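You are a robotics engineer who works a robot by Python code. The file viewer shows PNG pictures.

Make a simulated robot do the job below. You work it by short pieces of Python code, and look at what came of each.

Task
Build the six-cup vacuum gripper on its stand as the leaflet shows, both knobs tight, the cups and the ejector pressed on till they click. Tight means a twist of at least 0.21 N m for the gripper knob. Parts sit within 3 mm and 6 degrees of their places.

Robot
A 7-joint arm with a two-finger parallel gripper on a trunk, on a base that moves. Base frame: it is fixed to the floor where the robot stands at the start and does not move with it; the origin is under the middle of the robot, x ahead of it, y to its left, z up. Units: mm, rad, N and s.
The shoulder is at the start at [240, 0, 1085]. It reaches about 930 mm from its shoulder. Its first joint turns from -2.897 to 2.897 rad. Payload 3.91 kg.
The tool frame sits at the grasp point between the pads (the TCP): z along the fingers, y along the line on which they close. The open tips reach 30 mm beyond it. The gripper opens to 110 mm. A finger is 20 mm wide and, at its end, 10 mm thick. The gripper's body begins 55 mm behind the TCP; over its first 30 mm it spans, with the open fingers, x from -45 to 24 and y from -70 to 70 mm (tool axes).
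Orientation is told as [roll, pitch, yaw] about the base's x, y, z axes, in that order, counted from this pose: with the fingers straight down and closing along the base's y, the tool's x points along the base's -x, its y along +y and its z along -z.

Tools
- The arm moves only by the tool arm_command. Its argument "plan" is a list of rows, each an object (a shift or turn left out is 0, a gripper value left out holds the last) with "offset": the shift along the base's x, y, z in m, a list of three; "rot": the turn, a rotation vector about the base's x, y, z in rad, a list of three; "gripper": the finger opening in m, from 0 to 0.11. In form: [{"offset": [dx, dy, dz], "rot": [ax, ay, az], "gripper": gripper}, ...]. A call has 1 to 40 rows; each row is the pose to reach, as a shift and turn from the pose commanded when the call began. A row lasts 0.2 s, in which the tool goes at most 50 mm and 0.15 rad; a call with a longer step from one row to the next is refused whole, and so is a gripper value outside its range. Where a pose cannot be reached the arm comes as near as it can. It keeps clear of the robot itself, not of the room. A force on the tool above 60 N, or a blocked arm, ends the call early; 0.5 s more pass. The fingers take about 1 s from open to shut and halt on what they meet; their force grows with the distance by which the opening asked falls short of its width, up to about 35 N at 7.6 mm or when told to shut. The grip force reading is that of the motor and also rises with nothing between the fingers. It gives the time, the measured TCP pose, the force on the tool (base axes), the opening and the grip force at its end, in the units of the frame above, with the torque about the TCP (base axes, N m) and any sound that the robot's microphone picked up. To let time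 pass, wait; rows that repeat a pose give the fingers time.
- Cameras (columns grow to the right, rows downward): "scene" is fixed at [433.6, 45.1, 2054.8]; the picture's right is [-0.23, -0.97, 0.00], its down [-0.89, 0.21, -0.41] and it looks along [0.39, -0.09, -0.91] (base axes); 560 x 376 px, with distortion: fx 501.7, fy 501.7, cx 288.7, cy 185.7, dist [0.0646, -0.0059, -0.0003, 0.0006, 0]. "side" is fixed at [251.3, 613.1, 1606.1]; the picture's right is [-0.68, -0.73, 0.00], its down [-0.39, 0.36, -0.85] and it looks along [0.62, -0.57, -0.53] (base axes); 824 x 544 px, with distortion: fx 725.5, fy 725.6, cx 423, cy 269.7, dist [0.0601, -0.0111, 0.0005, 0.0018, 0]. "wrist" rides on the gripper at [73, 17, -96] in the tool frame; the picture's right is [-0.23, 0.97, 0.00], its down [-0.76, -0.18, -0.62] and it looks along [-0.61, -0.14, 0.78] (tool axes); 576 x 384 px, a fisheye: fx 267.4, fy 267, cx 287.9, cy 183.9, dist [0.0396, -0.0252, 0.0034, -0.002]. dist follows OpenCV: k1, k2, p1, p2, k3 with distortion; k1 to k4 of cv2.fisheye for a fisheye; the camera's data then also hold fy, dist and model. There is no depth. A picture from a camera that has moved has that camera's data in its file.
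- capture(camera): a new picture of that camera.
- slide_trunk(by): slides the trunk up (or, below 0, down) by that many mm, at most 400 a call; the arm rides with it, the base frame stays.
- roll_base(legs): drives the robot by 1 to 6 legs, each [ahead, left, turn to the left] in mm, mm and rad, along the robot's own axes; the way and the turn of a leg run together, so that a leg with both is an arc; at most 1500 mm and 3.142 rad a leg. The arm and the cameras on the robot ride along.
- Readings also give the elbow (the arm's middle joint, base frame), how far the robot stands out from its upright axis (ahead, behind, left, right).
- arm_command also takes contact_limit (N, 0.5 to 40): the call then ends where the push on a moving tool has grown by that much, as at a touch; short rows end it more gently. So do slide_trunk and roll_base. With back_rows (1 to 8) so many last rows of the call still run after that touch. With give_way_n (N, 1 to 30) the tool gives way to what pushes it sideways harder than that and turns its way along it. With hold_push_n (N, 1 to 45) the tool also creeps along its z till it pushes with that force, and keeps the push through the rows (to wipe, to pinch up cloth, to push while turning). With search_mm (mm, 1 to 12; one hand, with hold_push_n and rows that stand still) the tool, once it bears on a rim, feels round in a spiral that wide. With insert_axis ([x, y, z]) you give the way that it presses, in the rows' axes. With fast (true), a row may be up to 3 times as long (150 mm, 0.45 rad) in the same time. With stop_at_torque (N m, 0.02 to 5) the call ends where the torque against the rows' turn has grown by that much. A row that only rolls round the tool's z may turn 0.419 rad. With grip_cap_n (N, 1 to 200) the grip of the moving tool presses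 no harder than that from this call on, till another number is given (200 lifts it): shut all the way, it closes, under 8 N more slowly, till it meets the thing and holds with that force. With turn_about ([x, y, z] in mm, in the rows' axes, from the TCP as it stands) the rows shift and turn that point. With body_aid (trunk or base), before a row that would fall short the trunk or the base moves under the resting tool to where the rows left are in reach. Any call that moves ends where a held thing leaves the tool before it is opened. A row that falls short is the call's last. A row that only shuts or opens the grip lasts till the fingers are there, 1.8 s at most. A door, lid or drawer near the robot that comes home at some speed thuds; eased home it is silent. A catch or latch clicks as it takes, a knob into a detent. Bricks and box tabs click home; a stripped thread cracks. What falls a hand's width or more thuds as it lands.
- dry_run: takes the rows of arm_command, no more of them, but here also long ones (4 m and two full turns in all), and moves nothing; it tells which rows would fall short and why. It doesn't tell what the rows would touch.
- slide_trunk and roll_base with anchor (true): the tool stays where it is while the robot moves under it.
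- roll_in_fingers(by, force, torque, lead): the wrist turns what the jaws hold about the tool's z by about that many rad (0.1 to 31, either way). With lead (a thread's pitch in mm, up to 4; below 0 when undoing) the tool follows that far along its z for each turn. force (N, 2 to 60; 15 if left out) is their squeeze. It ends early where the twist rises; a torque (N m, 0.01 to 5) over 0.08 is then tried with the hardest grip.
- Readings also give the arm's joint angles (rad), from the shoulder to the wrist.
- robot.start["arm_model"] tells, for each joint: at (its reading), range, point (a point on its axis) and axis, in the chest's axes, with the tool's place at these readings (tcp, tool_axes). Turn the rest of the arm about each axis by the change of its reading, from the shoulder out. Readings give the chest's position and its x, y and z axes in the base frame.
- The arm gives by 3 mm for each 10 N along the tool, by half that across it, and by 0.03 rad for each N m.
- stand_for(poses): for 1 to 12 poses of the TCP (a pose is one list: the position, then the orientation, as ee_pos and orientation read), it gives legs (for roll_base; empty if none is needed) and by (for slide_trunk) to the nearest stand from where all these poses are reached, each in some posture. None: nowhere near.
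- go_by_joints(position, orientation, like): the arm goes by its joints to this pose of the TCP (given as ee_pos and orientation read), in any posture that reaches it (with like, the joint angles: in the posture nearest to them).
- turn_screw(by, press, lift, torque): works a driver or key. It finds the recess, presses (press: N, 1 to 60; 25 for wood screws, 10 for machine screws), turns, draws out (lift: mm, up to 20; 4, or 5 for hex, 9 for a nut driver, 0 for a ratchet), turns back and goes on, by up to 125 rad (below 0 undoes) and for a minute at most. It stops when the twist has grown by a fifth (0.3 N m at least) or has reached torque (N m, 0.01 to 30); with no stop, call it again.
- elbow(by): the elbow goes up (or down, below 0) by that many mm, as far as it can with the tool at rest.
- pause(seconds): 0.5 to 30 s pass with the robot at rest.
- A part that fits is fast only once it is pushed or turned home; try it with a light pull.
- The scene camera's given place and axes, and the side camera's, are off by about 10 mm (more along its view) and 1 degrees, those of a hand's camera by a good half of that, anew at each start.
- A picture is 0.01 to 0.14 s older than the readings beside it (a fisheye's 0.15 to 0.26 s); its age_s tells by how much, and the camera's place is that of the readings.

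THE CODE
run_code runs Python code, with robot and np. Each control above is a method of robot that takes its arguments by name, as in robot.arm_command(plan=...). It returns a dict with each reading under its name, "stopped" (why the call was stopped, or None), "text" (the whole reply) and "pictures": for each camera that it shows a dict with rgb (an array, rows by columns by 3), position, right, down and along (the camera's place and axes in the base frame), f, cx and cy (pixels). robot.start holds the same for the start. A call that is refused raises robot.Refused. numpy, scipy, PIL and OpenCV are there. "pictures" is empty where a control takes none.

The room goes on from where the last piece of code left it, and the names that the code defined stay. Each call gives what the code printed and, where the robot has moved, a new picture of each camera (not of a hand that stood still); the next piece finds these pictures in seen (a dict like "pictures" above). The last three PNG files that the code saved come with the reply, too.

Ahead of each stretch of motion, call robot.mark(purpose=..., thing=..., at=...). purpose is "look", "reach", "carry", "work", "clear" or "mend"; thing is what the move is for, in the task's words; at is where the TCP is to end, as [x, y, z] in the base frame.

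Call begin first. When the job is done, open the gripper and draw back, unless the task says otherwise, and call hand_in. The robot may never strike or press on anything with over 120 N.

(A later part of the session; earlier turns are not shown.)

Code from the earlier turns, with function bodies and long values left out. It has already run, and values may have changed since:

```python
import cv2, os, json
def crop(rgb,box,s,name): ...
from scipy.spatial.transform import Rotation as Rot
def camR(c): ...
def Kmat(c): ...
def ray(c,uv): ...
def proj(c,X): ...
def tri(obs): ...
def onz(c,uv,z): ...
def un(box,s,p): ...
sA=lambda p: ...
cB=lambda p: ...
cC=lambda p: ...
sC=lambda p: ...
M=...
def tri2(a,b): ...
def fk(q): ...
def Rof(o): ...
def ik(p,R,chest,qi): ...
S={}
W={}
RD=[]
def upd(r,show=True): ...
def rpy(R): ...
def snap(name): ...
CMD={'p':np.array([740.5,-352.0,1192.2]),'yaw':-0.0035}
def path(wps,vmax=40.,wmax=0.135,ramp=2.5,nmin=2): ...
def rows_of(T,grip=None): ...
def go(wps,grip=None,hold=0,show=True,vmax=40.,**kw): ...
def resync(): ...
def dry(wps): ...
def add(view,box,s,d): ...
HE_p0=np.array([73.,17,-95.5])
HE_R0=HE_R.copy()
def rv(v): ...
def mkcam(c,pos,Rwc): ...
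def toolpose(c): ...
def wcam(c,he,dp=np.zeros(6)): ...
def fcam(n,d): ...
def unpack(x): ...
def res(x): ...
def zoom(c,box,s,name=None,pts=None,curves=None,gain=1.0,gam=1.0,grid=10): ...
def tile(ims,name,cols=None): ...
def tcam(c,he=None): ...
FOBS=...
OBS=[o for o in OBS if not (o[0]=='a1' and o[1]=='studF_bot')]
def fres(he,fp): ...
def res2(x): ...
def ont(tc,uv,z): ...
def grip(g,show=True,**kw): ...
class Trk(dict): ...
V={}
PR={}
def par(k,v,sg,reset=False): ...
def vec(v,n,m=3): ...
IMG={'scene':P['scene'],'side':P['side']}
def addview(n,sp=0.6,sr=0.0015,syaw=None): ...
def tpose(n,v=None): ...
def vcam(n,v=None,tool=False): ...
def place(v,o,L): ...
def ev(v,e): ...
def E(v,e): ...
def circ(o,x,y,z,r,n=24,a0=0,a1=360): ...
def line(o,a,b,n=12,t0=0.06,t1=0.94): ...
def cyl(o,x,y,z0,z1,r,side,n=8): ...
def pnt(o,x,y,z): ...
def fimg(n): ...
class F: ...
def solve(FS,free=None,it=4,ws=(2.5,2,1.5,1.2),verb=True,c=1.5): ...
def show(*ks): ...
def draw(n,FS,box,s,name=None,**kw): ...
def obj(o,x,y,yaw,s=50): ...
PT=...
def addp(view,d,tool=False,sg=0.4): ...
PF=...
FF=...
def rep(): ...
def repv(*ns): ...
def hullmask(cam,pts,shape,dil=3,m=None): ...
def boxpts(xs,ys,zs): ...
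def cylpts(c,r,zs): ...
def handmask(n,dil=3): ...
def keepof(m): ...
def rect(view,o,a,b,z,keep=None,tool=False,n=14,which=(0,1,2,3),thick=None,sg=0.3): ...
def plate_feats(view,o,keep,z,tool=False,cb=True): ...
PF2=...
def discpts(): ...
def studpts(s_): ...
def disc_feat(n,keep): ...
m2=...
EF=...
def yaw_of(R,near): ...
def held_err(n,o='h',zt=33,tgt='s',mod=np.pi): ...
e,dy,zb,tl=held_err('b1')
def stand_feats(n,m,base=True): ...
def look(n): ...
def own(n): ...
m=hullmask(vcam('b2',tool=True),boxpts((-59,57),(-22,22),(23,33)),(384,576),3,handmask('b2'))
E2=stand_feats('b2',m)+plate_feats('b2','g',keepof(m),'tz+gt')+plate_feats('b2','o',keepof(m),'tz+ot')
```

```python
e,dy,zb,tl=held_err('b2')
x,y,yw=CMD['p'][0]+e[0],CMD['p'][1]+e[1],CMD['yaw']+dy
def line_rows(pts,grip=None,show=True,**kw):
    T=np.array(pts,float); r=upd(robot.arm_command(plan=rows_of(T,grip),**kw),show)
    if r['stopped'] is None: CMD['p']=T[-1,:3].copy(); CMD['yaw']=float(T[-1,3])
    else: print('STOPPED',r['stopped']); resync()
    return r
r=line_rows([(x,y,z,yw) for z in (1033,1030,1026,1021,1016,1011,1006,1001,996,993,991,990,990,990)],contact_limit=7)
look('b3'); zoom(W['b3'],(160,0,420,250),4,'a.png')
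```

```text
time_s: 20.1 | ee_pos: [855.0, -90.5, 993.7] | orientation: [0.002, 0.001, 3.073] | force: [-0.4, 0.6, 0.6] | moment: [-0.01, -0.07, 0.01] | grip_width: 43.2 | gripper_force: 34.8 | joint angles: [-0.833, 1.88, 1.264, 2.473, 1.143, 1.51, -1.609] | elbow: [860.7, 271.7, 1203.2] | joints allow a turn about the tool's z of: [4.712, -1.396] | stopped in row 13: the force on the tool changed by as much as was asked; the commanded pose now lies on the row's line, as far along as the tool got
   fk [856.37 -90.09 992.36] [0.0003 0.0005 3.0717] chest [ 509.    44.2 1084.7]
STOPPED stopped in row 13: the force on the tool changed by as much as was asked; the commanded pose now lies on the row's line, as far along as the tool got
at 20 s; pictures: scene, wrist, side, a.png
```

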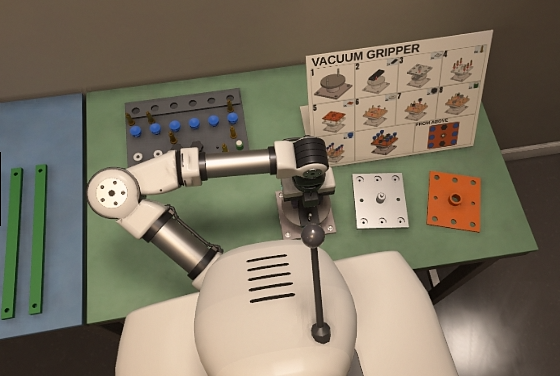

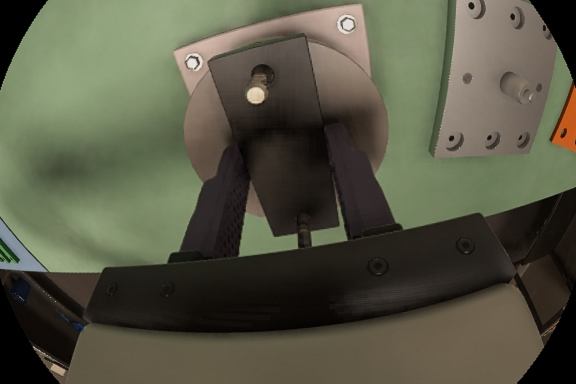

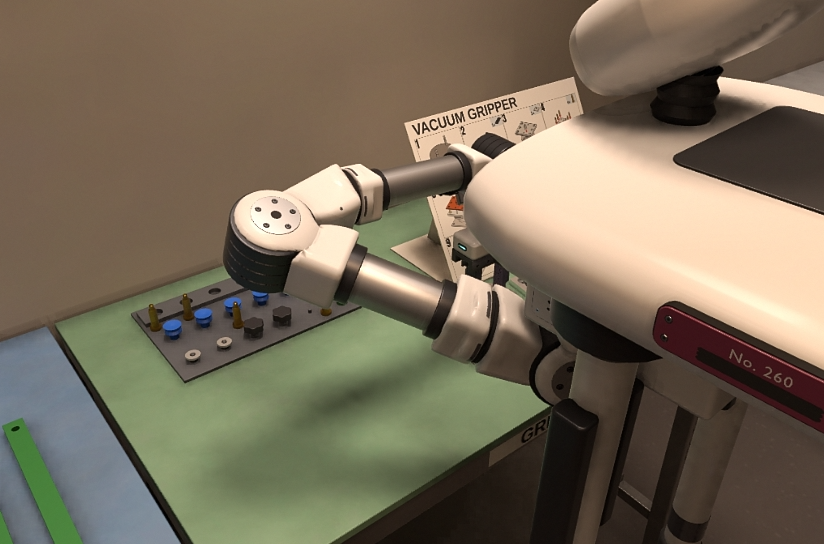

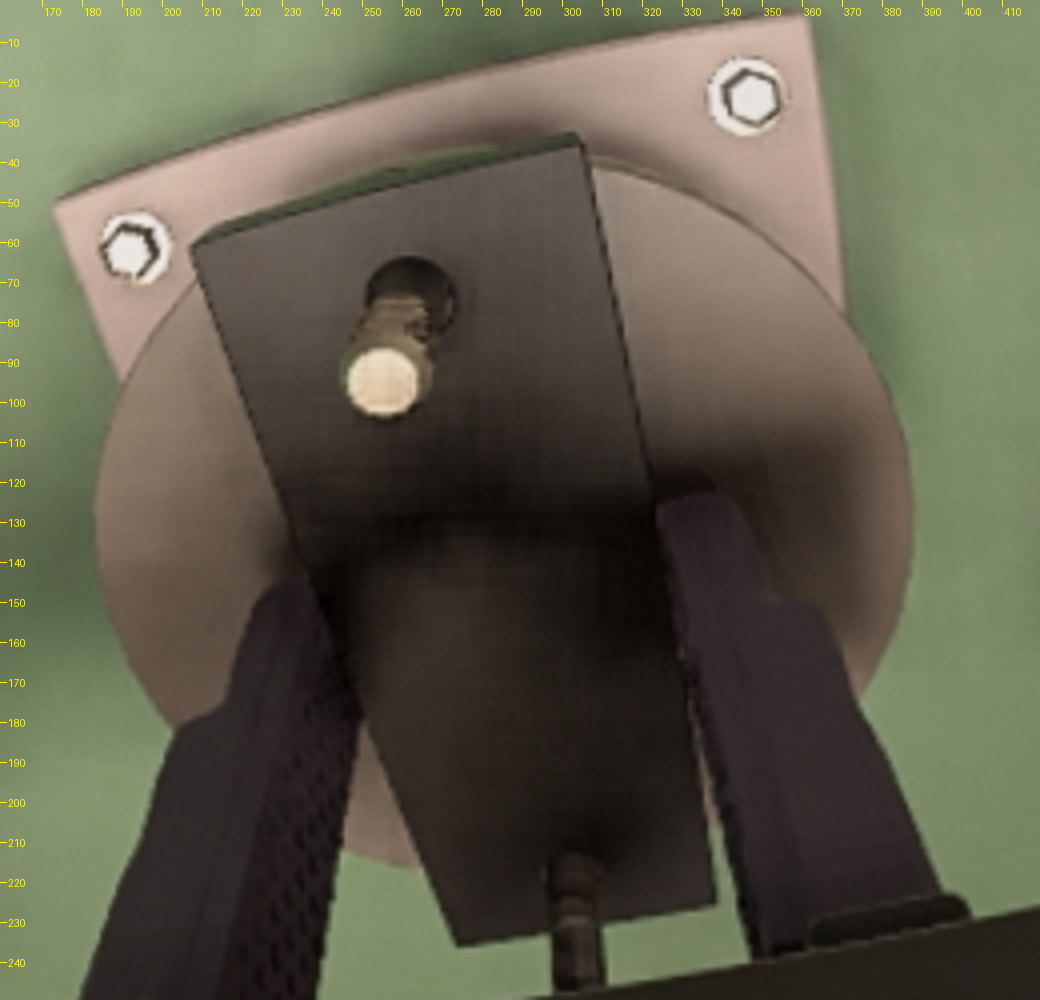

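```python
CHEST=np.mean([d['chest position'] for d in RD[1:]],0); print(CHEST)
CMD['p']=np.array([x,y,992.6]); CMD['yaw']=yw
robot.mark(purpose='clear',thing='spacer',at=[855.6,-91,1040])
r=grip(58)
robot.mark(purpose='reach',thing='grey plate',at=[841.5,-276.4,942])
r=go([(855.5,-93,1030,3.07),(850,-170,1042,3.02),(843,-262,1015,2.95),(841.5,-276.4,985,2.9385)],grip=50,hold=2)
look('c1'); zoom(W['c1'],(100,0,476,260),4,'a.png')
```

```text
[ 508.1    42.95 1085.31]
time_s: 20.7 | ee_pos: [855.0, -90.5, 993.7] | orientation: [0.002, 0.001, 3.073] | force: [0.0, -0.1, 0.4] | mean force: [-0.24, 0.25, 0.05] | moment: [-0.03, -0.04, -0.04] | grip_width: 58.2 | gripper_force: 0.1 | joint angles: [-0.833, 1.88, 1.264, 2.473, 1.143, 1.51, -1.609] | elbow: [860.7, 271.7, 1203.2] | joints allow a turn about the tool's z of: [4.712, -1.396]
   fk [856.46 -90.09 992.43] [0.0003 0.0004 3.0717] chest [ 509.1   44.2 1084.8]
time_s: 23.0 | ee_pos: [841.1, -276.4, 985.9] | orientation: [-0.004, 0.002, 2.94] | force: [0.4, 0.6, -0.9] | mean force: [0.3, 0.14, -0.12] | moment: [0.01, -0.01, 0.0] | grip_width: 50.5 | gripper_force: 0.1 | joint angles: [-0.176, 1.876, 1.433, 2.131, 1.243, 1.525, -1.77] | elbow: [950.5, 66.7, 1192.9] | joints allow a turn about the tool's z of: [4.712, -1.222]
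   fk [ 841.99 -276.98  984.46] [-0.0022  0.0032  2.9395] chest [ 508.3   43.5 1082.7]
at 23 s; pictures: scene, wrist, side, a.png
```

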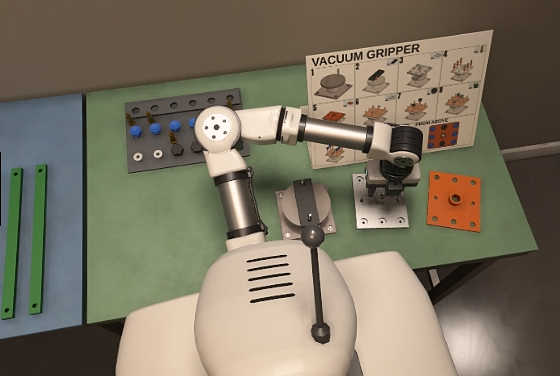

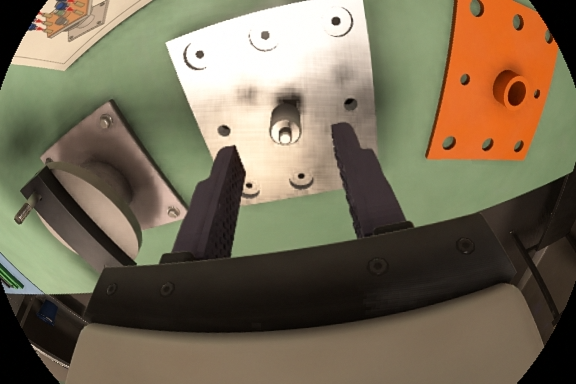

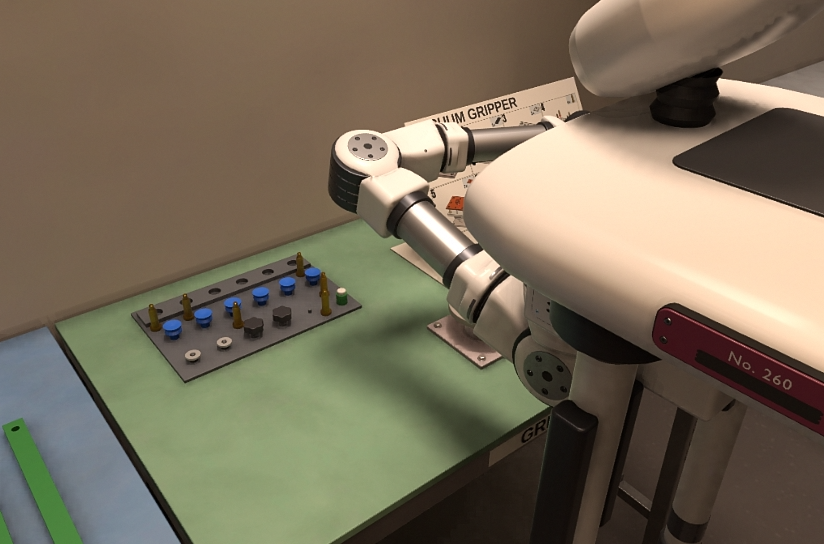

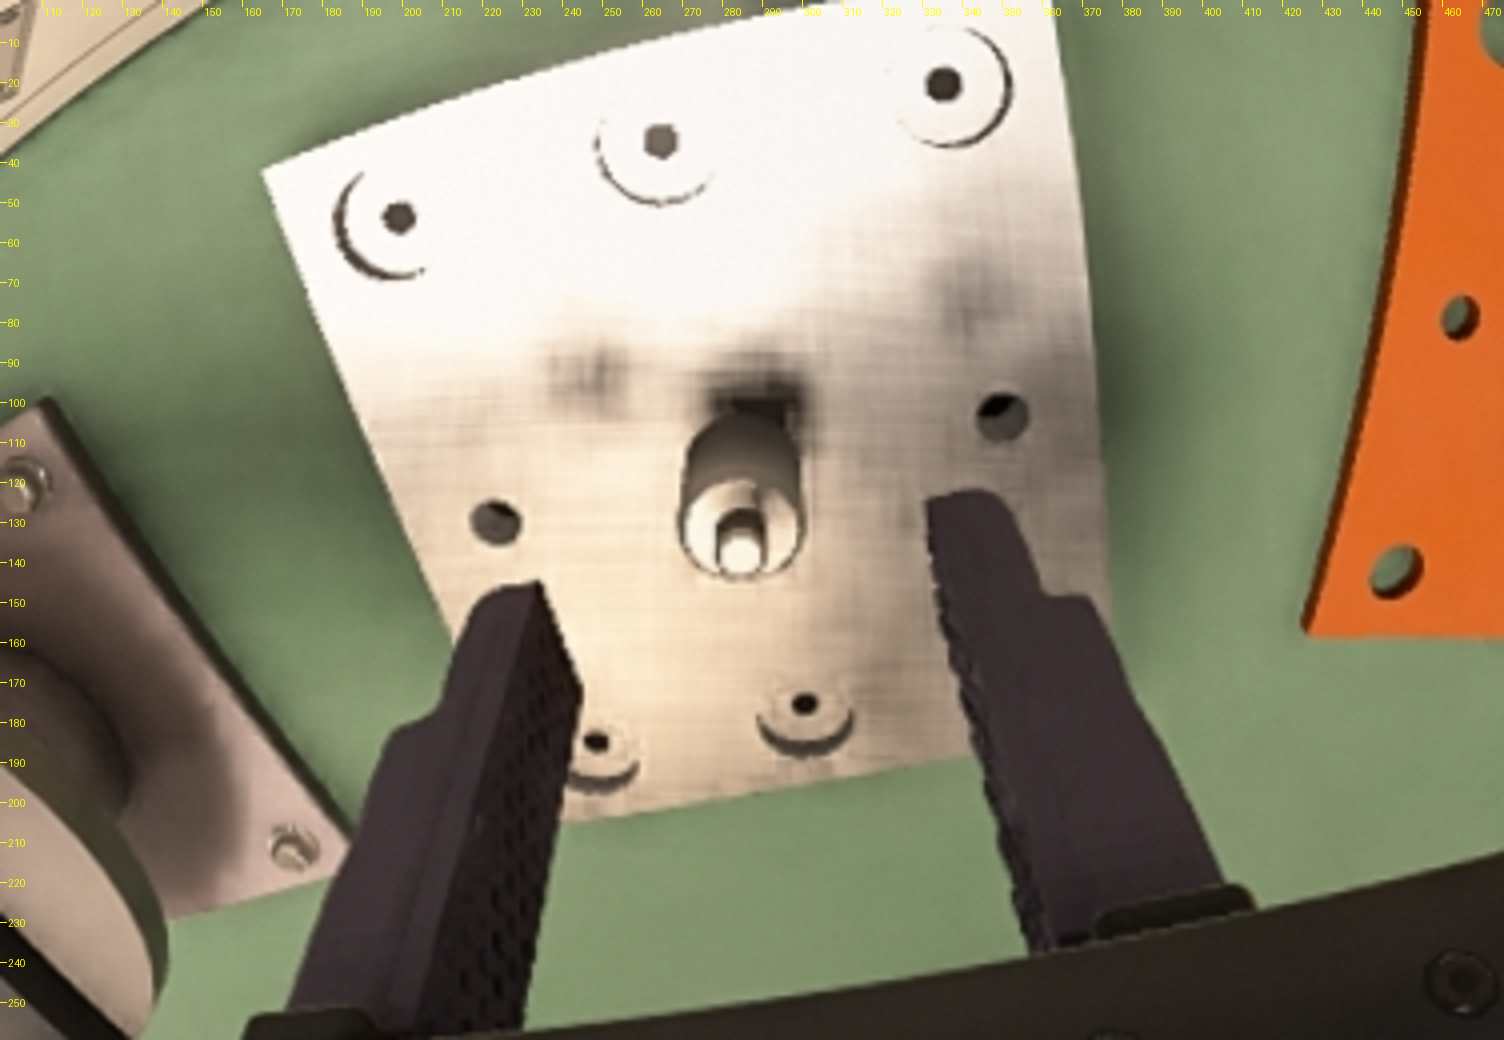

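```python
def toolpose(c):
    ch=[d for d in RD if np.allclose(d['fkp'],c['fkp'])][-1]['chest position']
    f=c['fkp'].copy()
    if ch[0]>400: f[:2]+=CHEST[:2]-ch[:2]
    Rc=camR(c).T@HE_R0.T; pc=c['position']-c['fkR']@HE_p0
    p=0.6*f+0.25*c['p']+0.15*pc; p[2]=0.45*f[2]+0.35*c['p'][2]+0.2*pc[2]
    R=Rot.from_matrix([c['fkR'],Rof(c['o']),Rc]).mean([.6,.2,.2]).as_matrix(); return p,R
for n in IMG:
    if n in W: W[n]['tp']=toolpose(W[n])
m=hullmask(vcam('b3',tool=True),boxpts((-59,57),(-22,22),(23,33)),(384,576),3,handmask('b3'))
E3=stand_feats('b3',m)+plate_feats('b3','g',keepof(m),'tz+gt')+[F('b3',circ('s','hs',0,'stz','stt',16),'studtop'),F('b2',circ('s','hs',0,'stz','stt',16),'studtop')]
par('stt',3.1,0.5)
m=handmask('c1')
E4=plate_feats('c1','g',keepof(m),'tz+gt')+plate_feats('c1','o',keepof(m),'tz+ot')+[F('c1',line('s',('-sb','-sb','tz+sbt'),('sb','-sb','tz+sbt')),'base',keep=keepof(m))]
solve(E3,free=own('b3'),ws=(5,3,1.5)); solve(E4,free=own('c1'),ws=(4,2,1.5))
V['gpr']=9; V['gph']=24
EP=[F(n,cyl('g',0,0,'tz+gt+3','tz+gt+15','gpr',sd_),'post') for n in ('c1','b3') for sd_ in (-1,1)]+[F('c1',circ('g',0,0,'tz+gt+gph','gpr',24),'posttop'),F('c1',pnt('g',0,0,'tz+gt+gnh'),uv=np.array((284.3,137.8)))]
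solve(EP,free=lambda k:k in('gpr','gph','gnh'),ws=(4,2,1.5)); show('gpr','gph','gnh')
GLOB=PF+PF2+FF+EF+E2+E3+E4+EP
solve(GLOB,ws=(1.5,1.2),it=3); rep(); repv('a5','a6','b1','b2','b3','c1'); show('gnh','stt')
for n in ('a5','a6','b1','b2','b3','c1'): print(n,tpose(n)[0].round(2),(tpose(n)[0]-W[n]['cmd']).round(2),(tpose(n)[0]-W[n]['p']).round(2),(tpose(n)[0]-W[n]['fkp']).round(2),rpy(tpose(n)[1]))
draw('c1',GLOB,(150,0,576,230),3.5,'a.png')
```

```text
n 165 median |res| px 0.169
n 224 median |res| px 0.148
n 50 median |res| px 0.232
gpr=9.94(0.04)  gph=22.63(0.18)  gnh=31.00(0.37)
n 2007 median |res| px 0.128
hp0=-1.15(0.35)  hp1=-0.10(0.22)  hp2=2.39(0.60)  hr0=-0.0068(0.0012)  hr1=0.0011(0.0012)  hr2=-0.0042(0.0018)  df=-0.04(0.17)  dcx=-0.02(0.26)  dcy=0.19(0.23)  fw=9.51(0.11)  fg=0.38(0.20)  fz=29.93(0.29)
sx=855.12(0.44)  sy=-91.23(0.33)  syaw=-0.0633(0.0019)  hs=44.95(0.10)  sb=64.13(0.14)  sbt=4.98(0.68)  sr=57.79(0.13)  sdz=957.78(0.63)  stz=998.11(0.66)  tz=900.07(0.46)
gx=841.50(0.52)  gy=-276.04(0.44)  gyaw=1.3678(0.0017)  ga=62.01(0.14)  gb=71.86(0.15)  gt=10.02(0.67)  gr=4.41(0.03)  cbx=44.45(0.10)  cby=55.87(0.12)  cbr=9.00(0.00)  cbd=5.68(0.06)  gpr=10.03(0.04)  gph=22.02(0.19)
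ox=801.42(0.74)  oy=-454.00(0.75)  oyaw=1.1775(0.0018)  oa=61.94(0.16)  ob=71.86(0.17)  ot=3.34(0.69)  orr=4.34(0.04)  osr=6.57(0.04)  oR=15.00(0.00)  oRi=11.00(0.00)  oh=13.91(0.71)
tx=1058.13(1.16)  ty=318.13(1.01)  tyaw=-0.0642(0.0026)  ta=208.82(1.23)  tb=308.39(0.84)  tt=2.18(0.82)
pa=57.74(0.15)  pb=21.9114(0.0599)  pt=9.95(0.72)  pr=5.01(0.02)  hx=-0.84(0.35)  hy=-0.18(0.12)  hyaw=-0.0006(0.0019)  hz=22.51(0.60)
a5 [-0.38 -0.22 -0.38] [-0.0003  0.0005 -0.0001]
a6 [ 0.24  0.01 -0.18] [0.0002 0.0007 0.0001]
b1 [0.11 0.38 0.27] [-0.0025  0.0004 -0.001 ]
b2 [-0.26  0.05  0.16] [0.002  0.001  0.0003]
b3 [ 0.34 -0.17 -0.3 ] [-0.0005 -0.0011 -0.0003]
c1 [0.04 0.04 0.65] [ 0.0011 -0.001   0.0008]
gnh=31.02(0.39)  stt=3.01(0.03)
a5 [897.1  218.46 929.74] [ 0.3  -0.04  1.74] [-1.   -0.84 -0.96] [-0.12  0.84  0.01] [-0.     -0.0005  2.2727]
a6 [871.84 266.51 932.67] [ 0.48 -0.56 -0.33] [ 0.84 -0.09 -0.83] [ 0.07  0.6  -0.14] [0.0016 0.0012 2.2214]
b1 [ 855.9   -87.88 1046.87] [-0.6   0.12 -1.13] [0.8  0.22 0.47] [-0.17  1.24  0.15] [ 0.0025 -0.0009  3.0795]
b2 [ 857.34  -91.89 1034.04] [ 0.64 -0.4  -0.72] [-0.66 -0.09  0.64] [-0.05  0.66  0.06] [-0.0001 -0.0034  3.0801]
b3 [855.71 -91.27 992.67] [-0.66 -1.19  0.31] [ 0.71 -0.77 -1.03] [-0.66 -1.19  0.31] [0.0014 0.0016 3.0716]
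c1 [ 841.7  -277.    985.61] [ 0.2  -0.6   0.61] [ 0.6  -0.6  -0.29] [-0.3  -0.02  1.14] [-0.0041  0.0033  2.9401]
at 23 s; pictures: a.png
```

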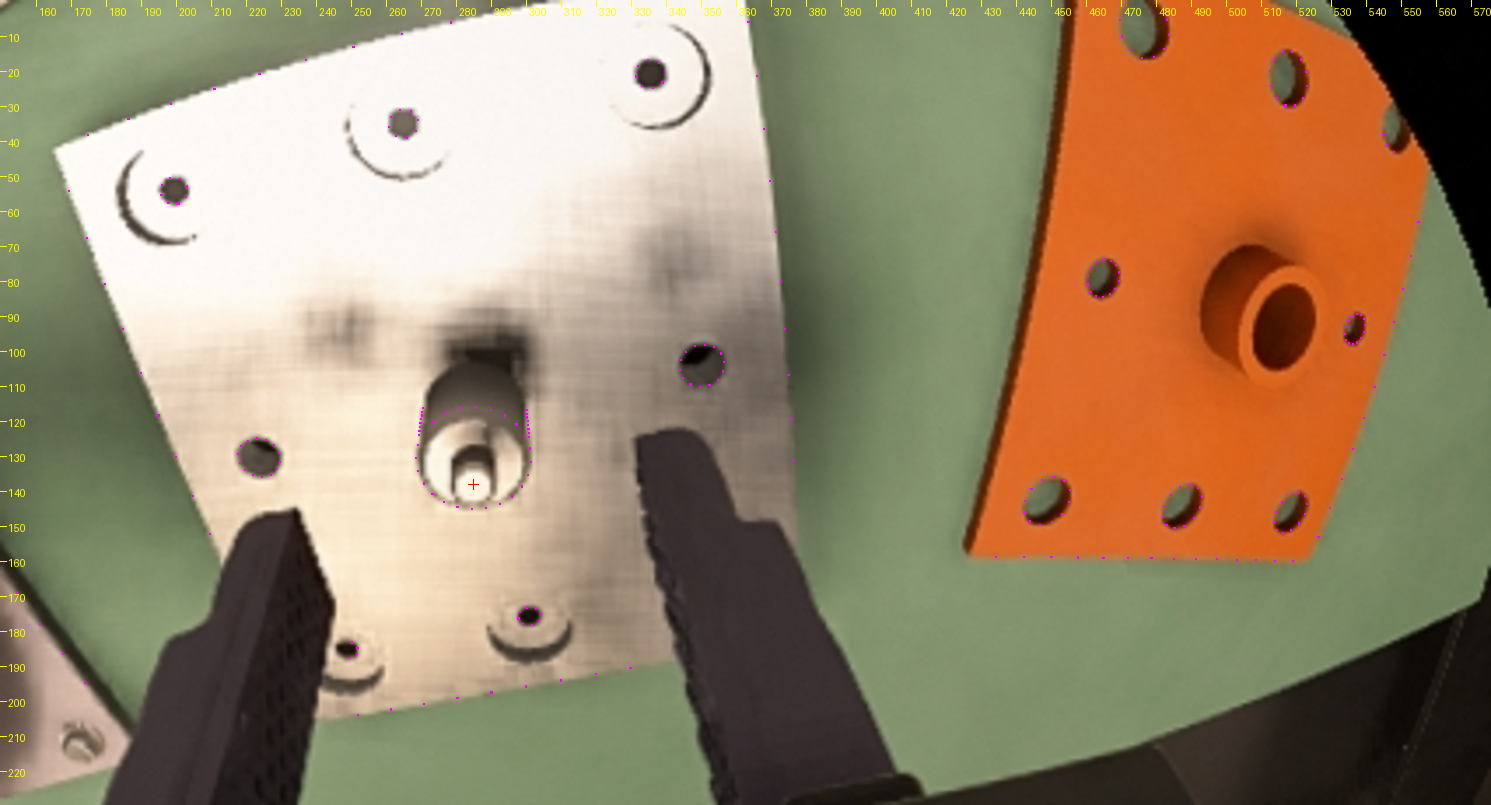

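```python
r=go([(841.4,-275.7,942.5,2.9385)],grip=36,hold=2,vmax=25)
look('c2'); m=handmask('c2')
E5=plate_feats('c2','g',keepof(m),'tz+gt')+plate_feats('c2','o',keepof(m),'tz+ot')
solve(E5,free=own('c2'),ws=(4,2,1.2)); repv('c2')
def intool(n,X): p,R=tpose(n); return (np.array(X,float)-p)@R
print(intool('c2',[V['gx'],V['gy'],V['tz']+V['gt']]),rpy(tpose('c2')[1]))
draw('c2',E5,(100,0,476,260),3.5,'a.png')
```

```text
time_s: 24.3 | ee_pos: [842.0, -275.9, 942.4] | orientation: [-0.004, 0.002, 2.94] | force: [-0.2, 0.5, -0.1] | mean force: [0.16, -0.07, -0.23] | moment: [0.0, 0.01, 0.0] | grip_width: 36.3 | gripper_force: 0.1 | joint angles: [-0.168, 1.834, 1.527, 2.166, 1.33, 1.463, -1.791] | elbow: [959.4, 64.9, 1177.2] | joints allow a turn about the tool's z of: [4.712, -1.222]
   fk [ 841.18 -275.61  941.47] [-0.0027  0.0029  2.9383] chest [ 508.3   43.5 1082.7]
n 180 median |res| px 0.14
c2 [0.35 0.17 0.34] [ 0.0004 -0.001   0.0012]
[-0.3552  0.4071 32.0861] [-0.0037  0.0035  2.9401]
at 24 s; pictures: scene, wrist, side, a.png
```

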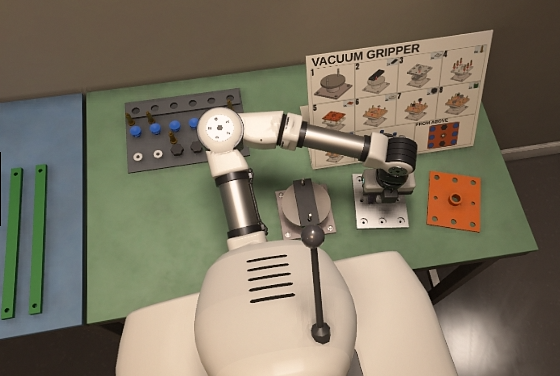

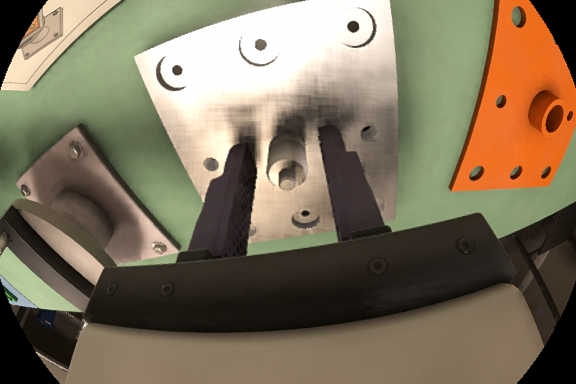

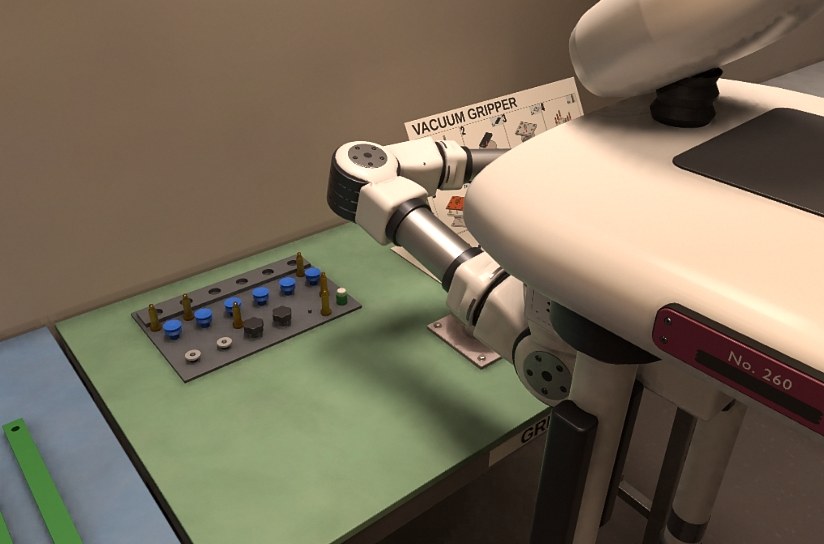

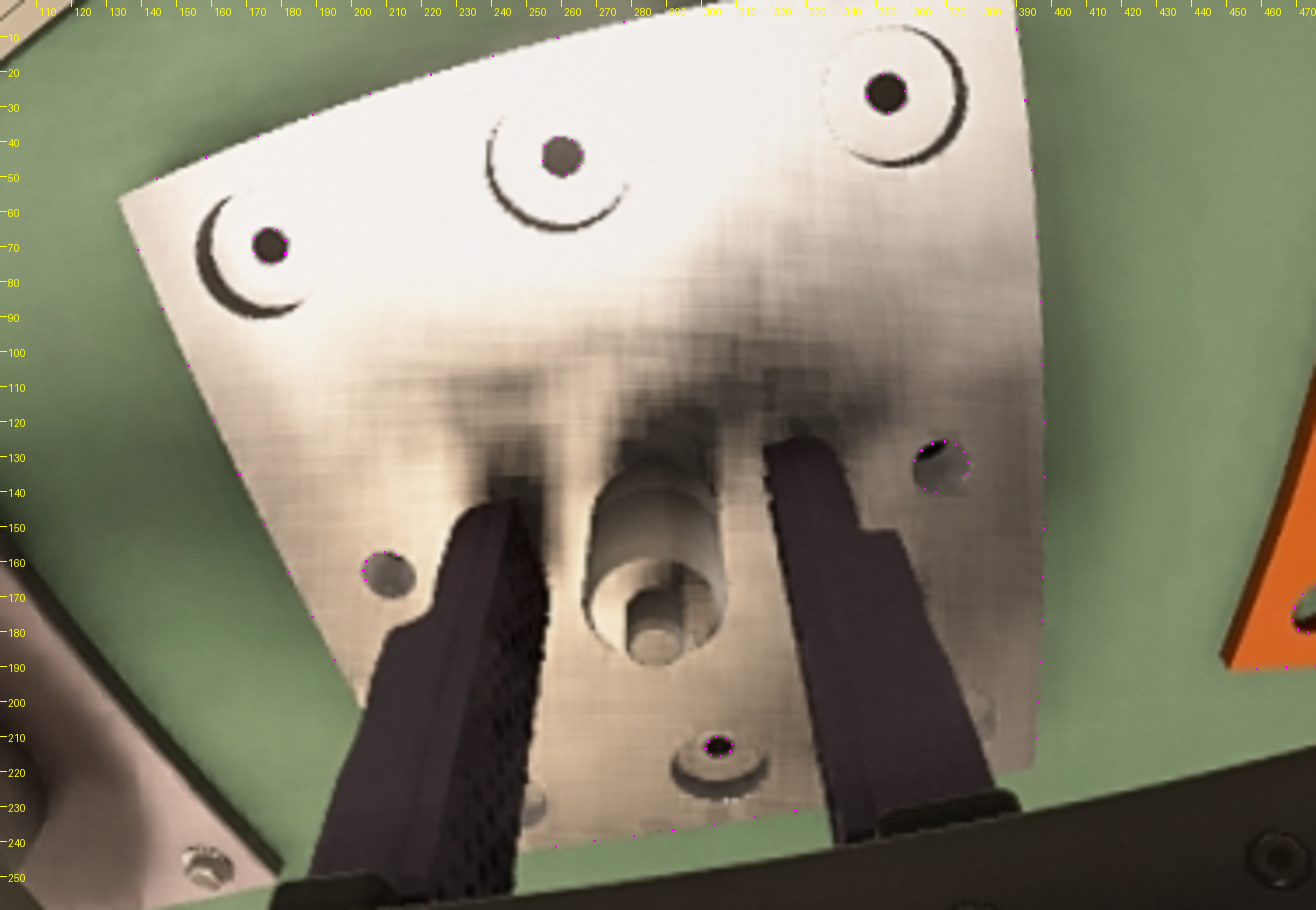

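```python
r=grip(0)
yw=V['syaw']+np.pi/2
robot.mark(purpose='carry',thing='grey plate',at=[855.1,-91.2,1012])
wps=[(841.5,-275,985,2.9385),(846,-250,1045,2.6),(854,-160,1066,2.0),(855.1,-91.2,1052,yw)]
if 17<S['grip_width']<21:
    r=go(wps,hold=2)
    look('c3'); zoom(W['c3'],(0,0,576,280),2.8,'a.png')
```

```text
time_s: 25.1 | ee_pos: [842.0, -276.1, 942.5] | orientation: [-0.003, 0.002, 2.94] | force: [-0.8, -0.3, 0.5] | mean force: [-0.11, -0.29, 0.02] | moment: [-0.04, -0.02, 0.0] | grip_width: 19.3 | gripper_force: 35.3 | joint angles: [-0.169, 1.834, 1.527, 2.166, 1.33, 1.463, -1.791] | elbow: [958.4, 64.5, 1176.9] | joints allow a turn about the tool's z of: [4.712, -1.222]
   fk [ 841.5  -275.38  941.47] [-0.0027  0.0029  2.9393] chest [ 508.3   43.5 1082.7]
time_s: 28.6 | ee_pos: [854.6, -92.2, 1052.4] | orientation: [0.005, 0.001, 1.506] | force: [0.0, -0.2, -5.2] | mean force: [0.25, -0.07, -5.95] | moment: [0.0, -0.01, 0.01] | grip_width: 19.3 | gripper_force: 35.4 | joint angles: [-0.784, 1.817, 1.077, 2.391, 1.035, 1.705, -0.077] | elbow: [873.7, 262.6, 1189.6] | joints allow a turn about the tool's z of: [3.142, -3.142]
   fk [ 855.64  -92.1  1052.28] [0.0045 0.0011 1.5079] chest [ 508.5   42.8 1087. ]
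at 29 s; pictures: scene, wrist, side, a.png
```

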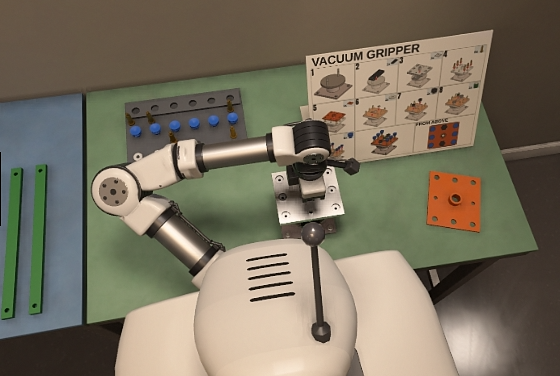

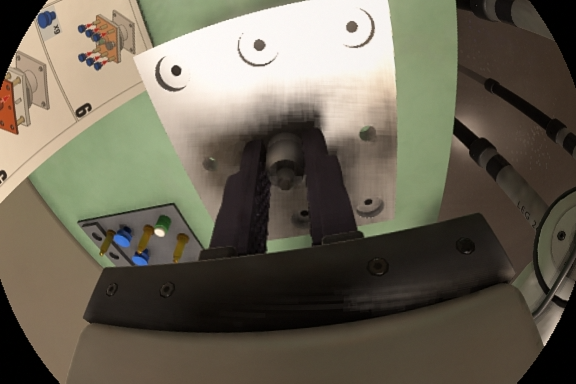

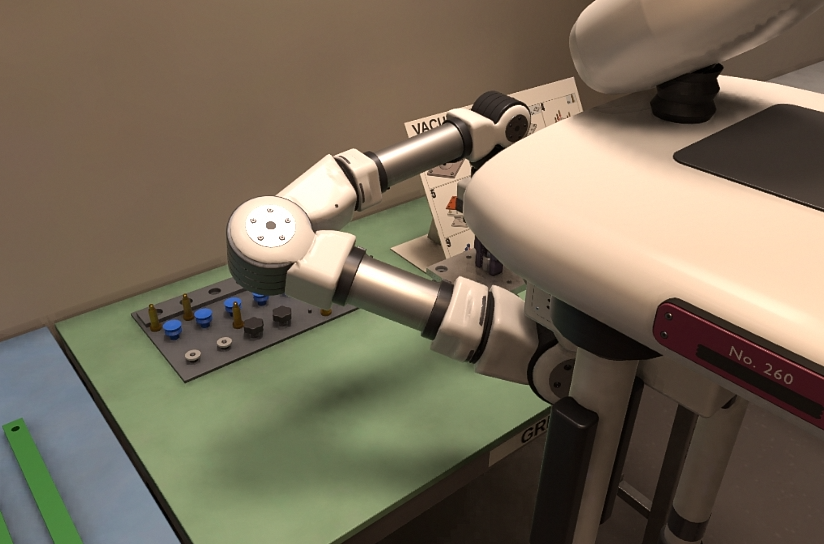

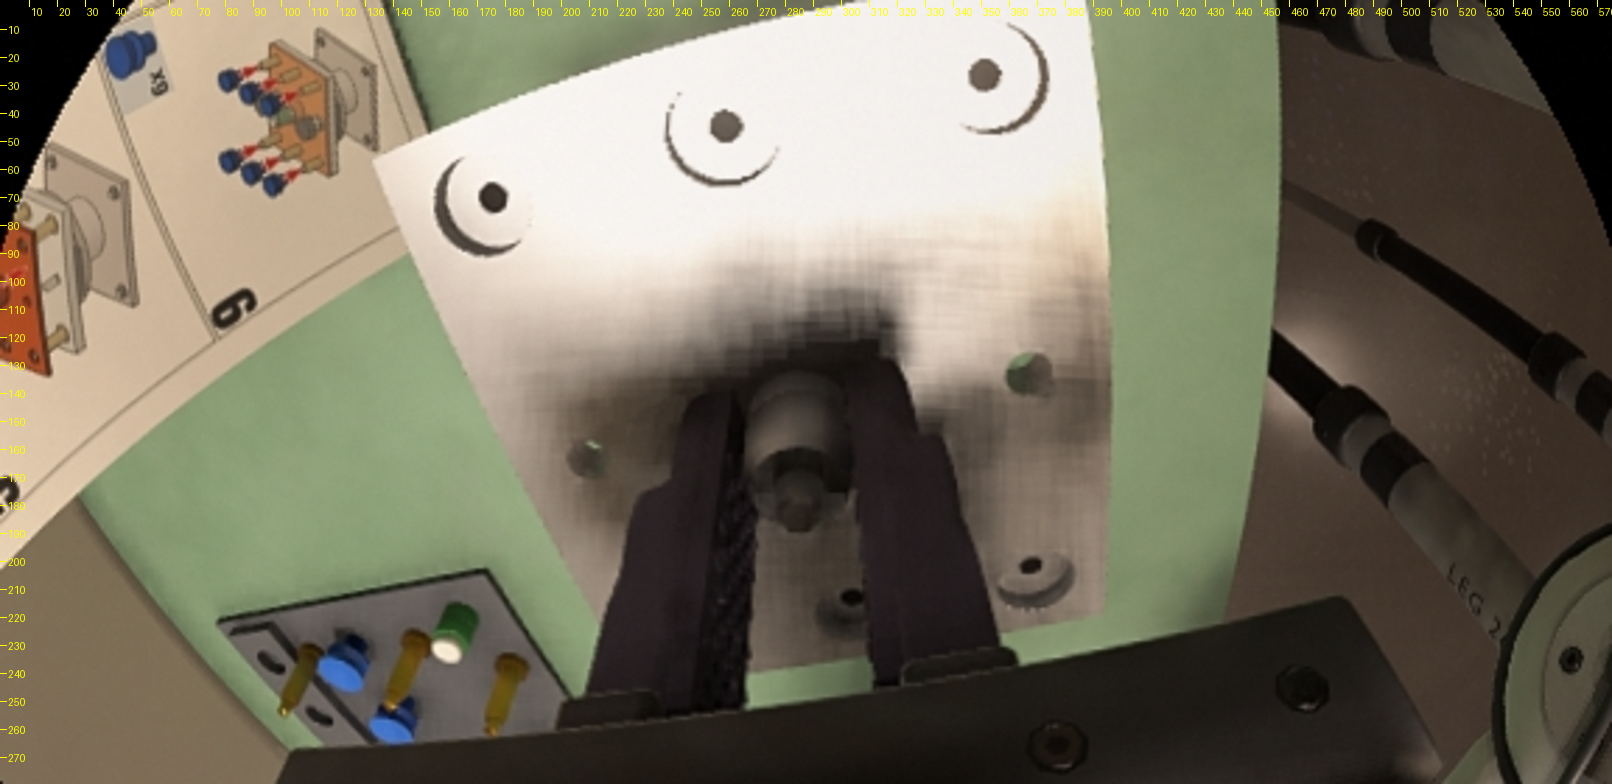

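```python
def place(v,o,L):
    a=v[o+'yaw']; c,s=np.cos(a),np.sin(a); L=np.atleast_2d(L)
    X=c*L[:,0]-s*L[:,1]; Y=s*L[:,0]+c*L[:,1]; Z=L[:,2]
    if o+'tx' in v:
        tx,ty,z0=v[o+'tx'],v[o+'ty'],v[o+'z']
        X,Y,Z=X-tx*(Z-z0),Y-ty*(Z-z0),Z+tx*X+ty*Y
    return np.c_[v[o+'x']+X,v[o+'y']+Y,Z]
obj('gh',-0.35,0,np.pi/2); par('ghz',32.1,2,True); par('ghtx',0,0.01,True); par('ghty',0,0.01,True)
k=keepof(handmask('c3'))
E6=plate_feats('c3','gh',k,'ghz',tool=True)
solve(E6,free=lambda k:k.startswith('gh'),ws=(3,2,1.2)); show('ghx','ghy','ghz','ghyaw','ghtx','ghty')
print(held_err('c3','gh',42), tpose('c3')[0], W['c3']['position']-W['c3']['fkR']@HE_p0, CMD)
draw('c3',E6,(100,0,476,260),3.5,'a.png')
```

```text
n 89 median |res| px 0.231
ghx=-0.40(0.05)  ghy=-0.17(0.04)  ghz=32.22(0.06)  ghyaw=1.5729(0.0006)  ghtx=0.0042(0.0013)  ghty=-0.0007(0.0018)
(array([-0.1749,  0.305 ]), np.float64(0.0023368061783206606), np.float64(1010.3938560004676), array([0.0041, 0.0009])) [ 855.2734  -91.8989 1052.3945] [ 856.5225  -91.1934 1052.6427] {'p': array([ 855.1,  -91.2, 1052. ]), 'yaw': 1.507545803712965}
at 29 s; pictures: a.png
```

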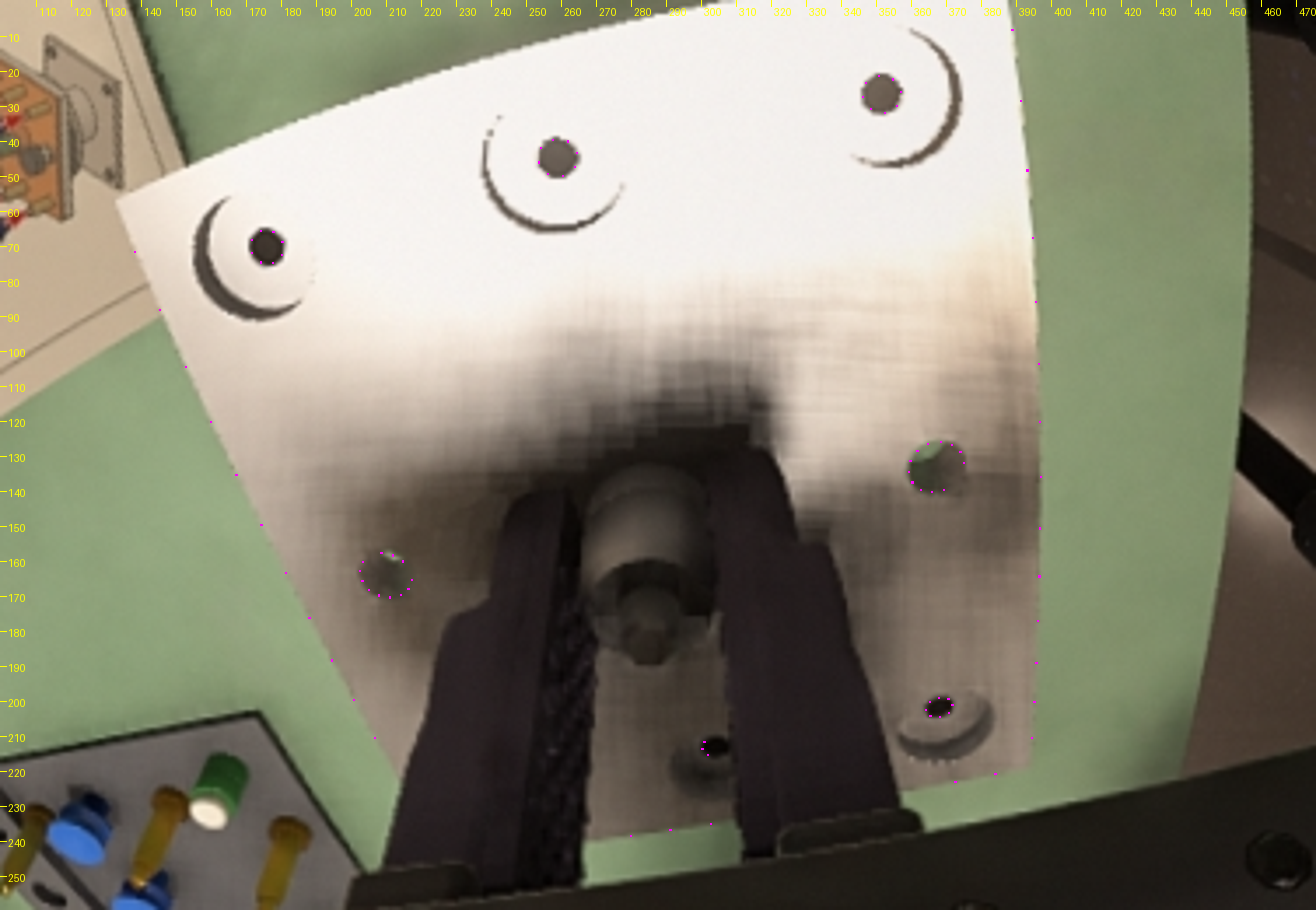

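```python
x,y,yw=854.75,-91.15,CMD['yaw']+0.002
r=line_rows([(x,y,z,yw) for z in (1048,1044,1041.5,1039.5,1037.5,1035,1031,1026,1021,1016,1013,1011,1009.5,1008.5,1008.5)],contact_limit=10)
look('c4'); zoom(W['c4'],(100,0,476,260),3.5,'a.png')
```

```text
time_s: 31.9 | ee_pos: [855.6, -91.7, 1014.2] | orientation: [0.002, 0.004, 1.507] | force: [-0.2, -0.7, -5.0] | moment: [0.0, 0.0, 0.01] | grip_width: 19.3 | gripper_force: 34.6 | joint angles: [-0.789, 1.778, 1.173, 2.447, 1.129, 1.653, -0.089] | elbow: [874.5, 266.2, 1177.0] | joints allow a turn about the tool's z of: [3.142, -2.967] | stopped in row 14: the force on the tool changed by as much as was asked; the commanded pose now lies on the row's line, as far along as the tool got
   fk [ 855.2   -91.98 1014.67] [0.0038 0.0021 1.5077] chest [ 508.3   42.8 1086.9]
STOPPED stopped in row 14: the force on the tool changed by as much as was asked; the commanded pose now lies on the row's line, as far along as the tool got
at 32 s; pictures: scene, wrist, side, a.png
```

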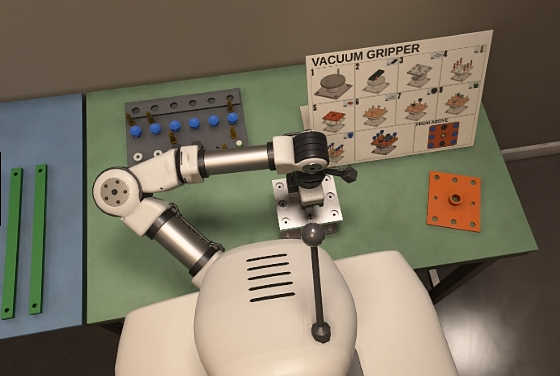

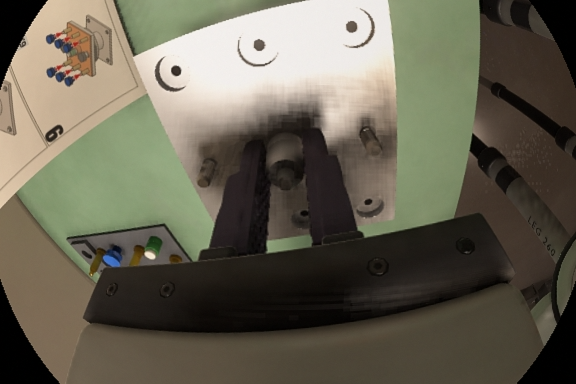

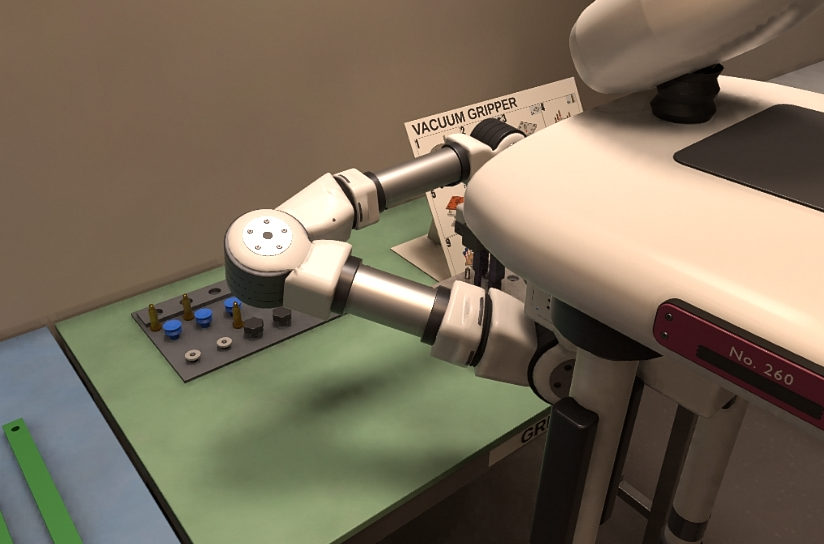

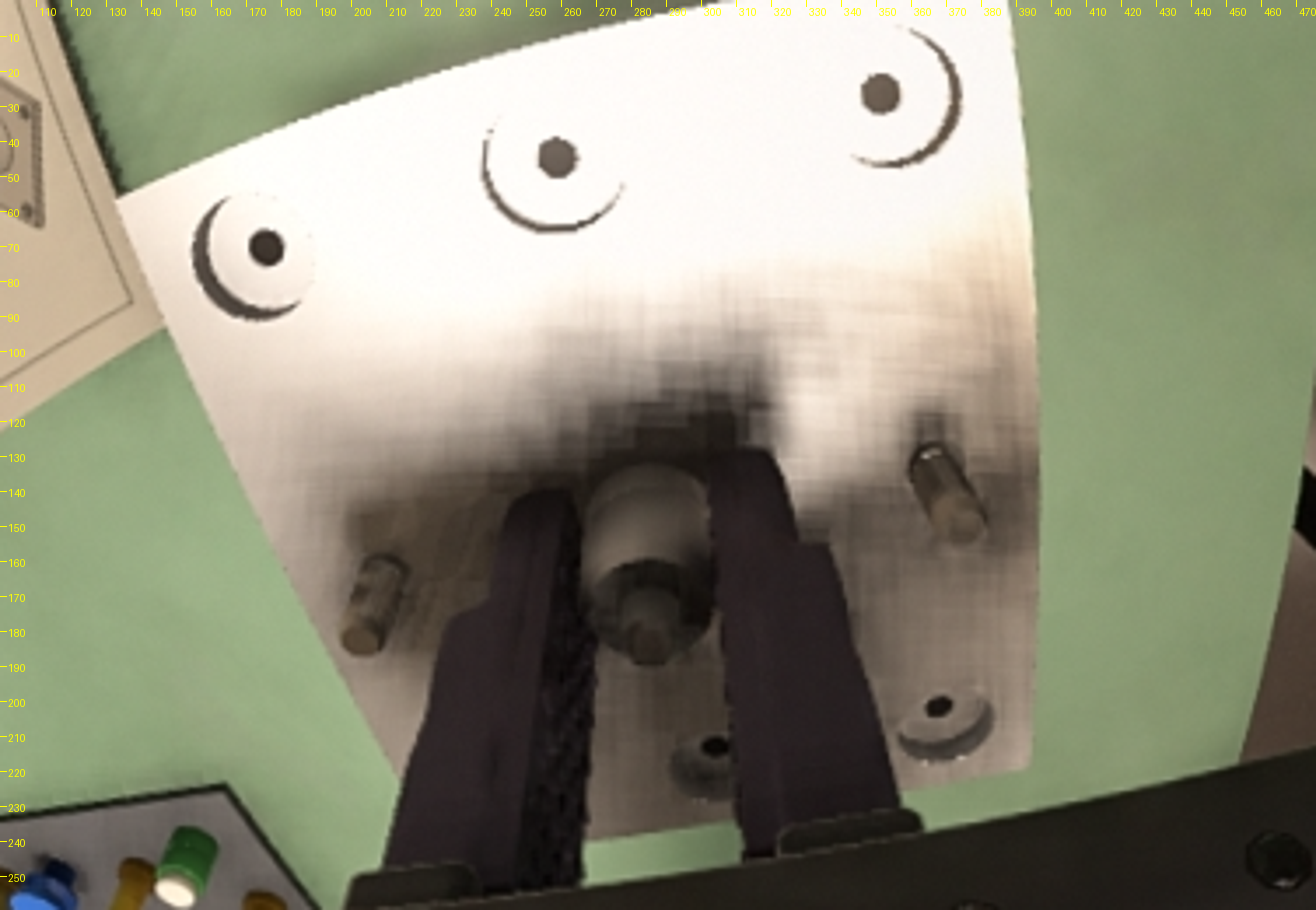

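```python
CMD['p']=np.array([x,y,1014.4]); CMD['yaw']=yw
r=line_rows([(x,y,z,yw) for z in (1012.8,1011.2,1010,1010,1010,1010)])
```

```text
time_s: 33.1 | ee_pos: [855.6, -91.6, 1014.0] | orientation: [0.001, 0.005, 1.507] | force: [2.4, 0.7, 7.6] | mean force: [2.7, -0.11, 7.84] | moment: [0.02, -0.02, -0.06] | grip_width: 19.3 | gripper_force: 35.3 | joint angles: [-0.791, 1.778, 1.173, 2.449, 1.133, 1.651, -0.089] | elbow: [878.3, 267.3, 1175.4] | joints allow a turn about the tool's z of: [3.142, -2.967]
   fk [ 855.67  -89.43 1014.27] [-0.0007  0.0038  1.5083] chest [ 508.3   45.2 1086.6]
at 33 s; pictures: scene, wrist, side
```

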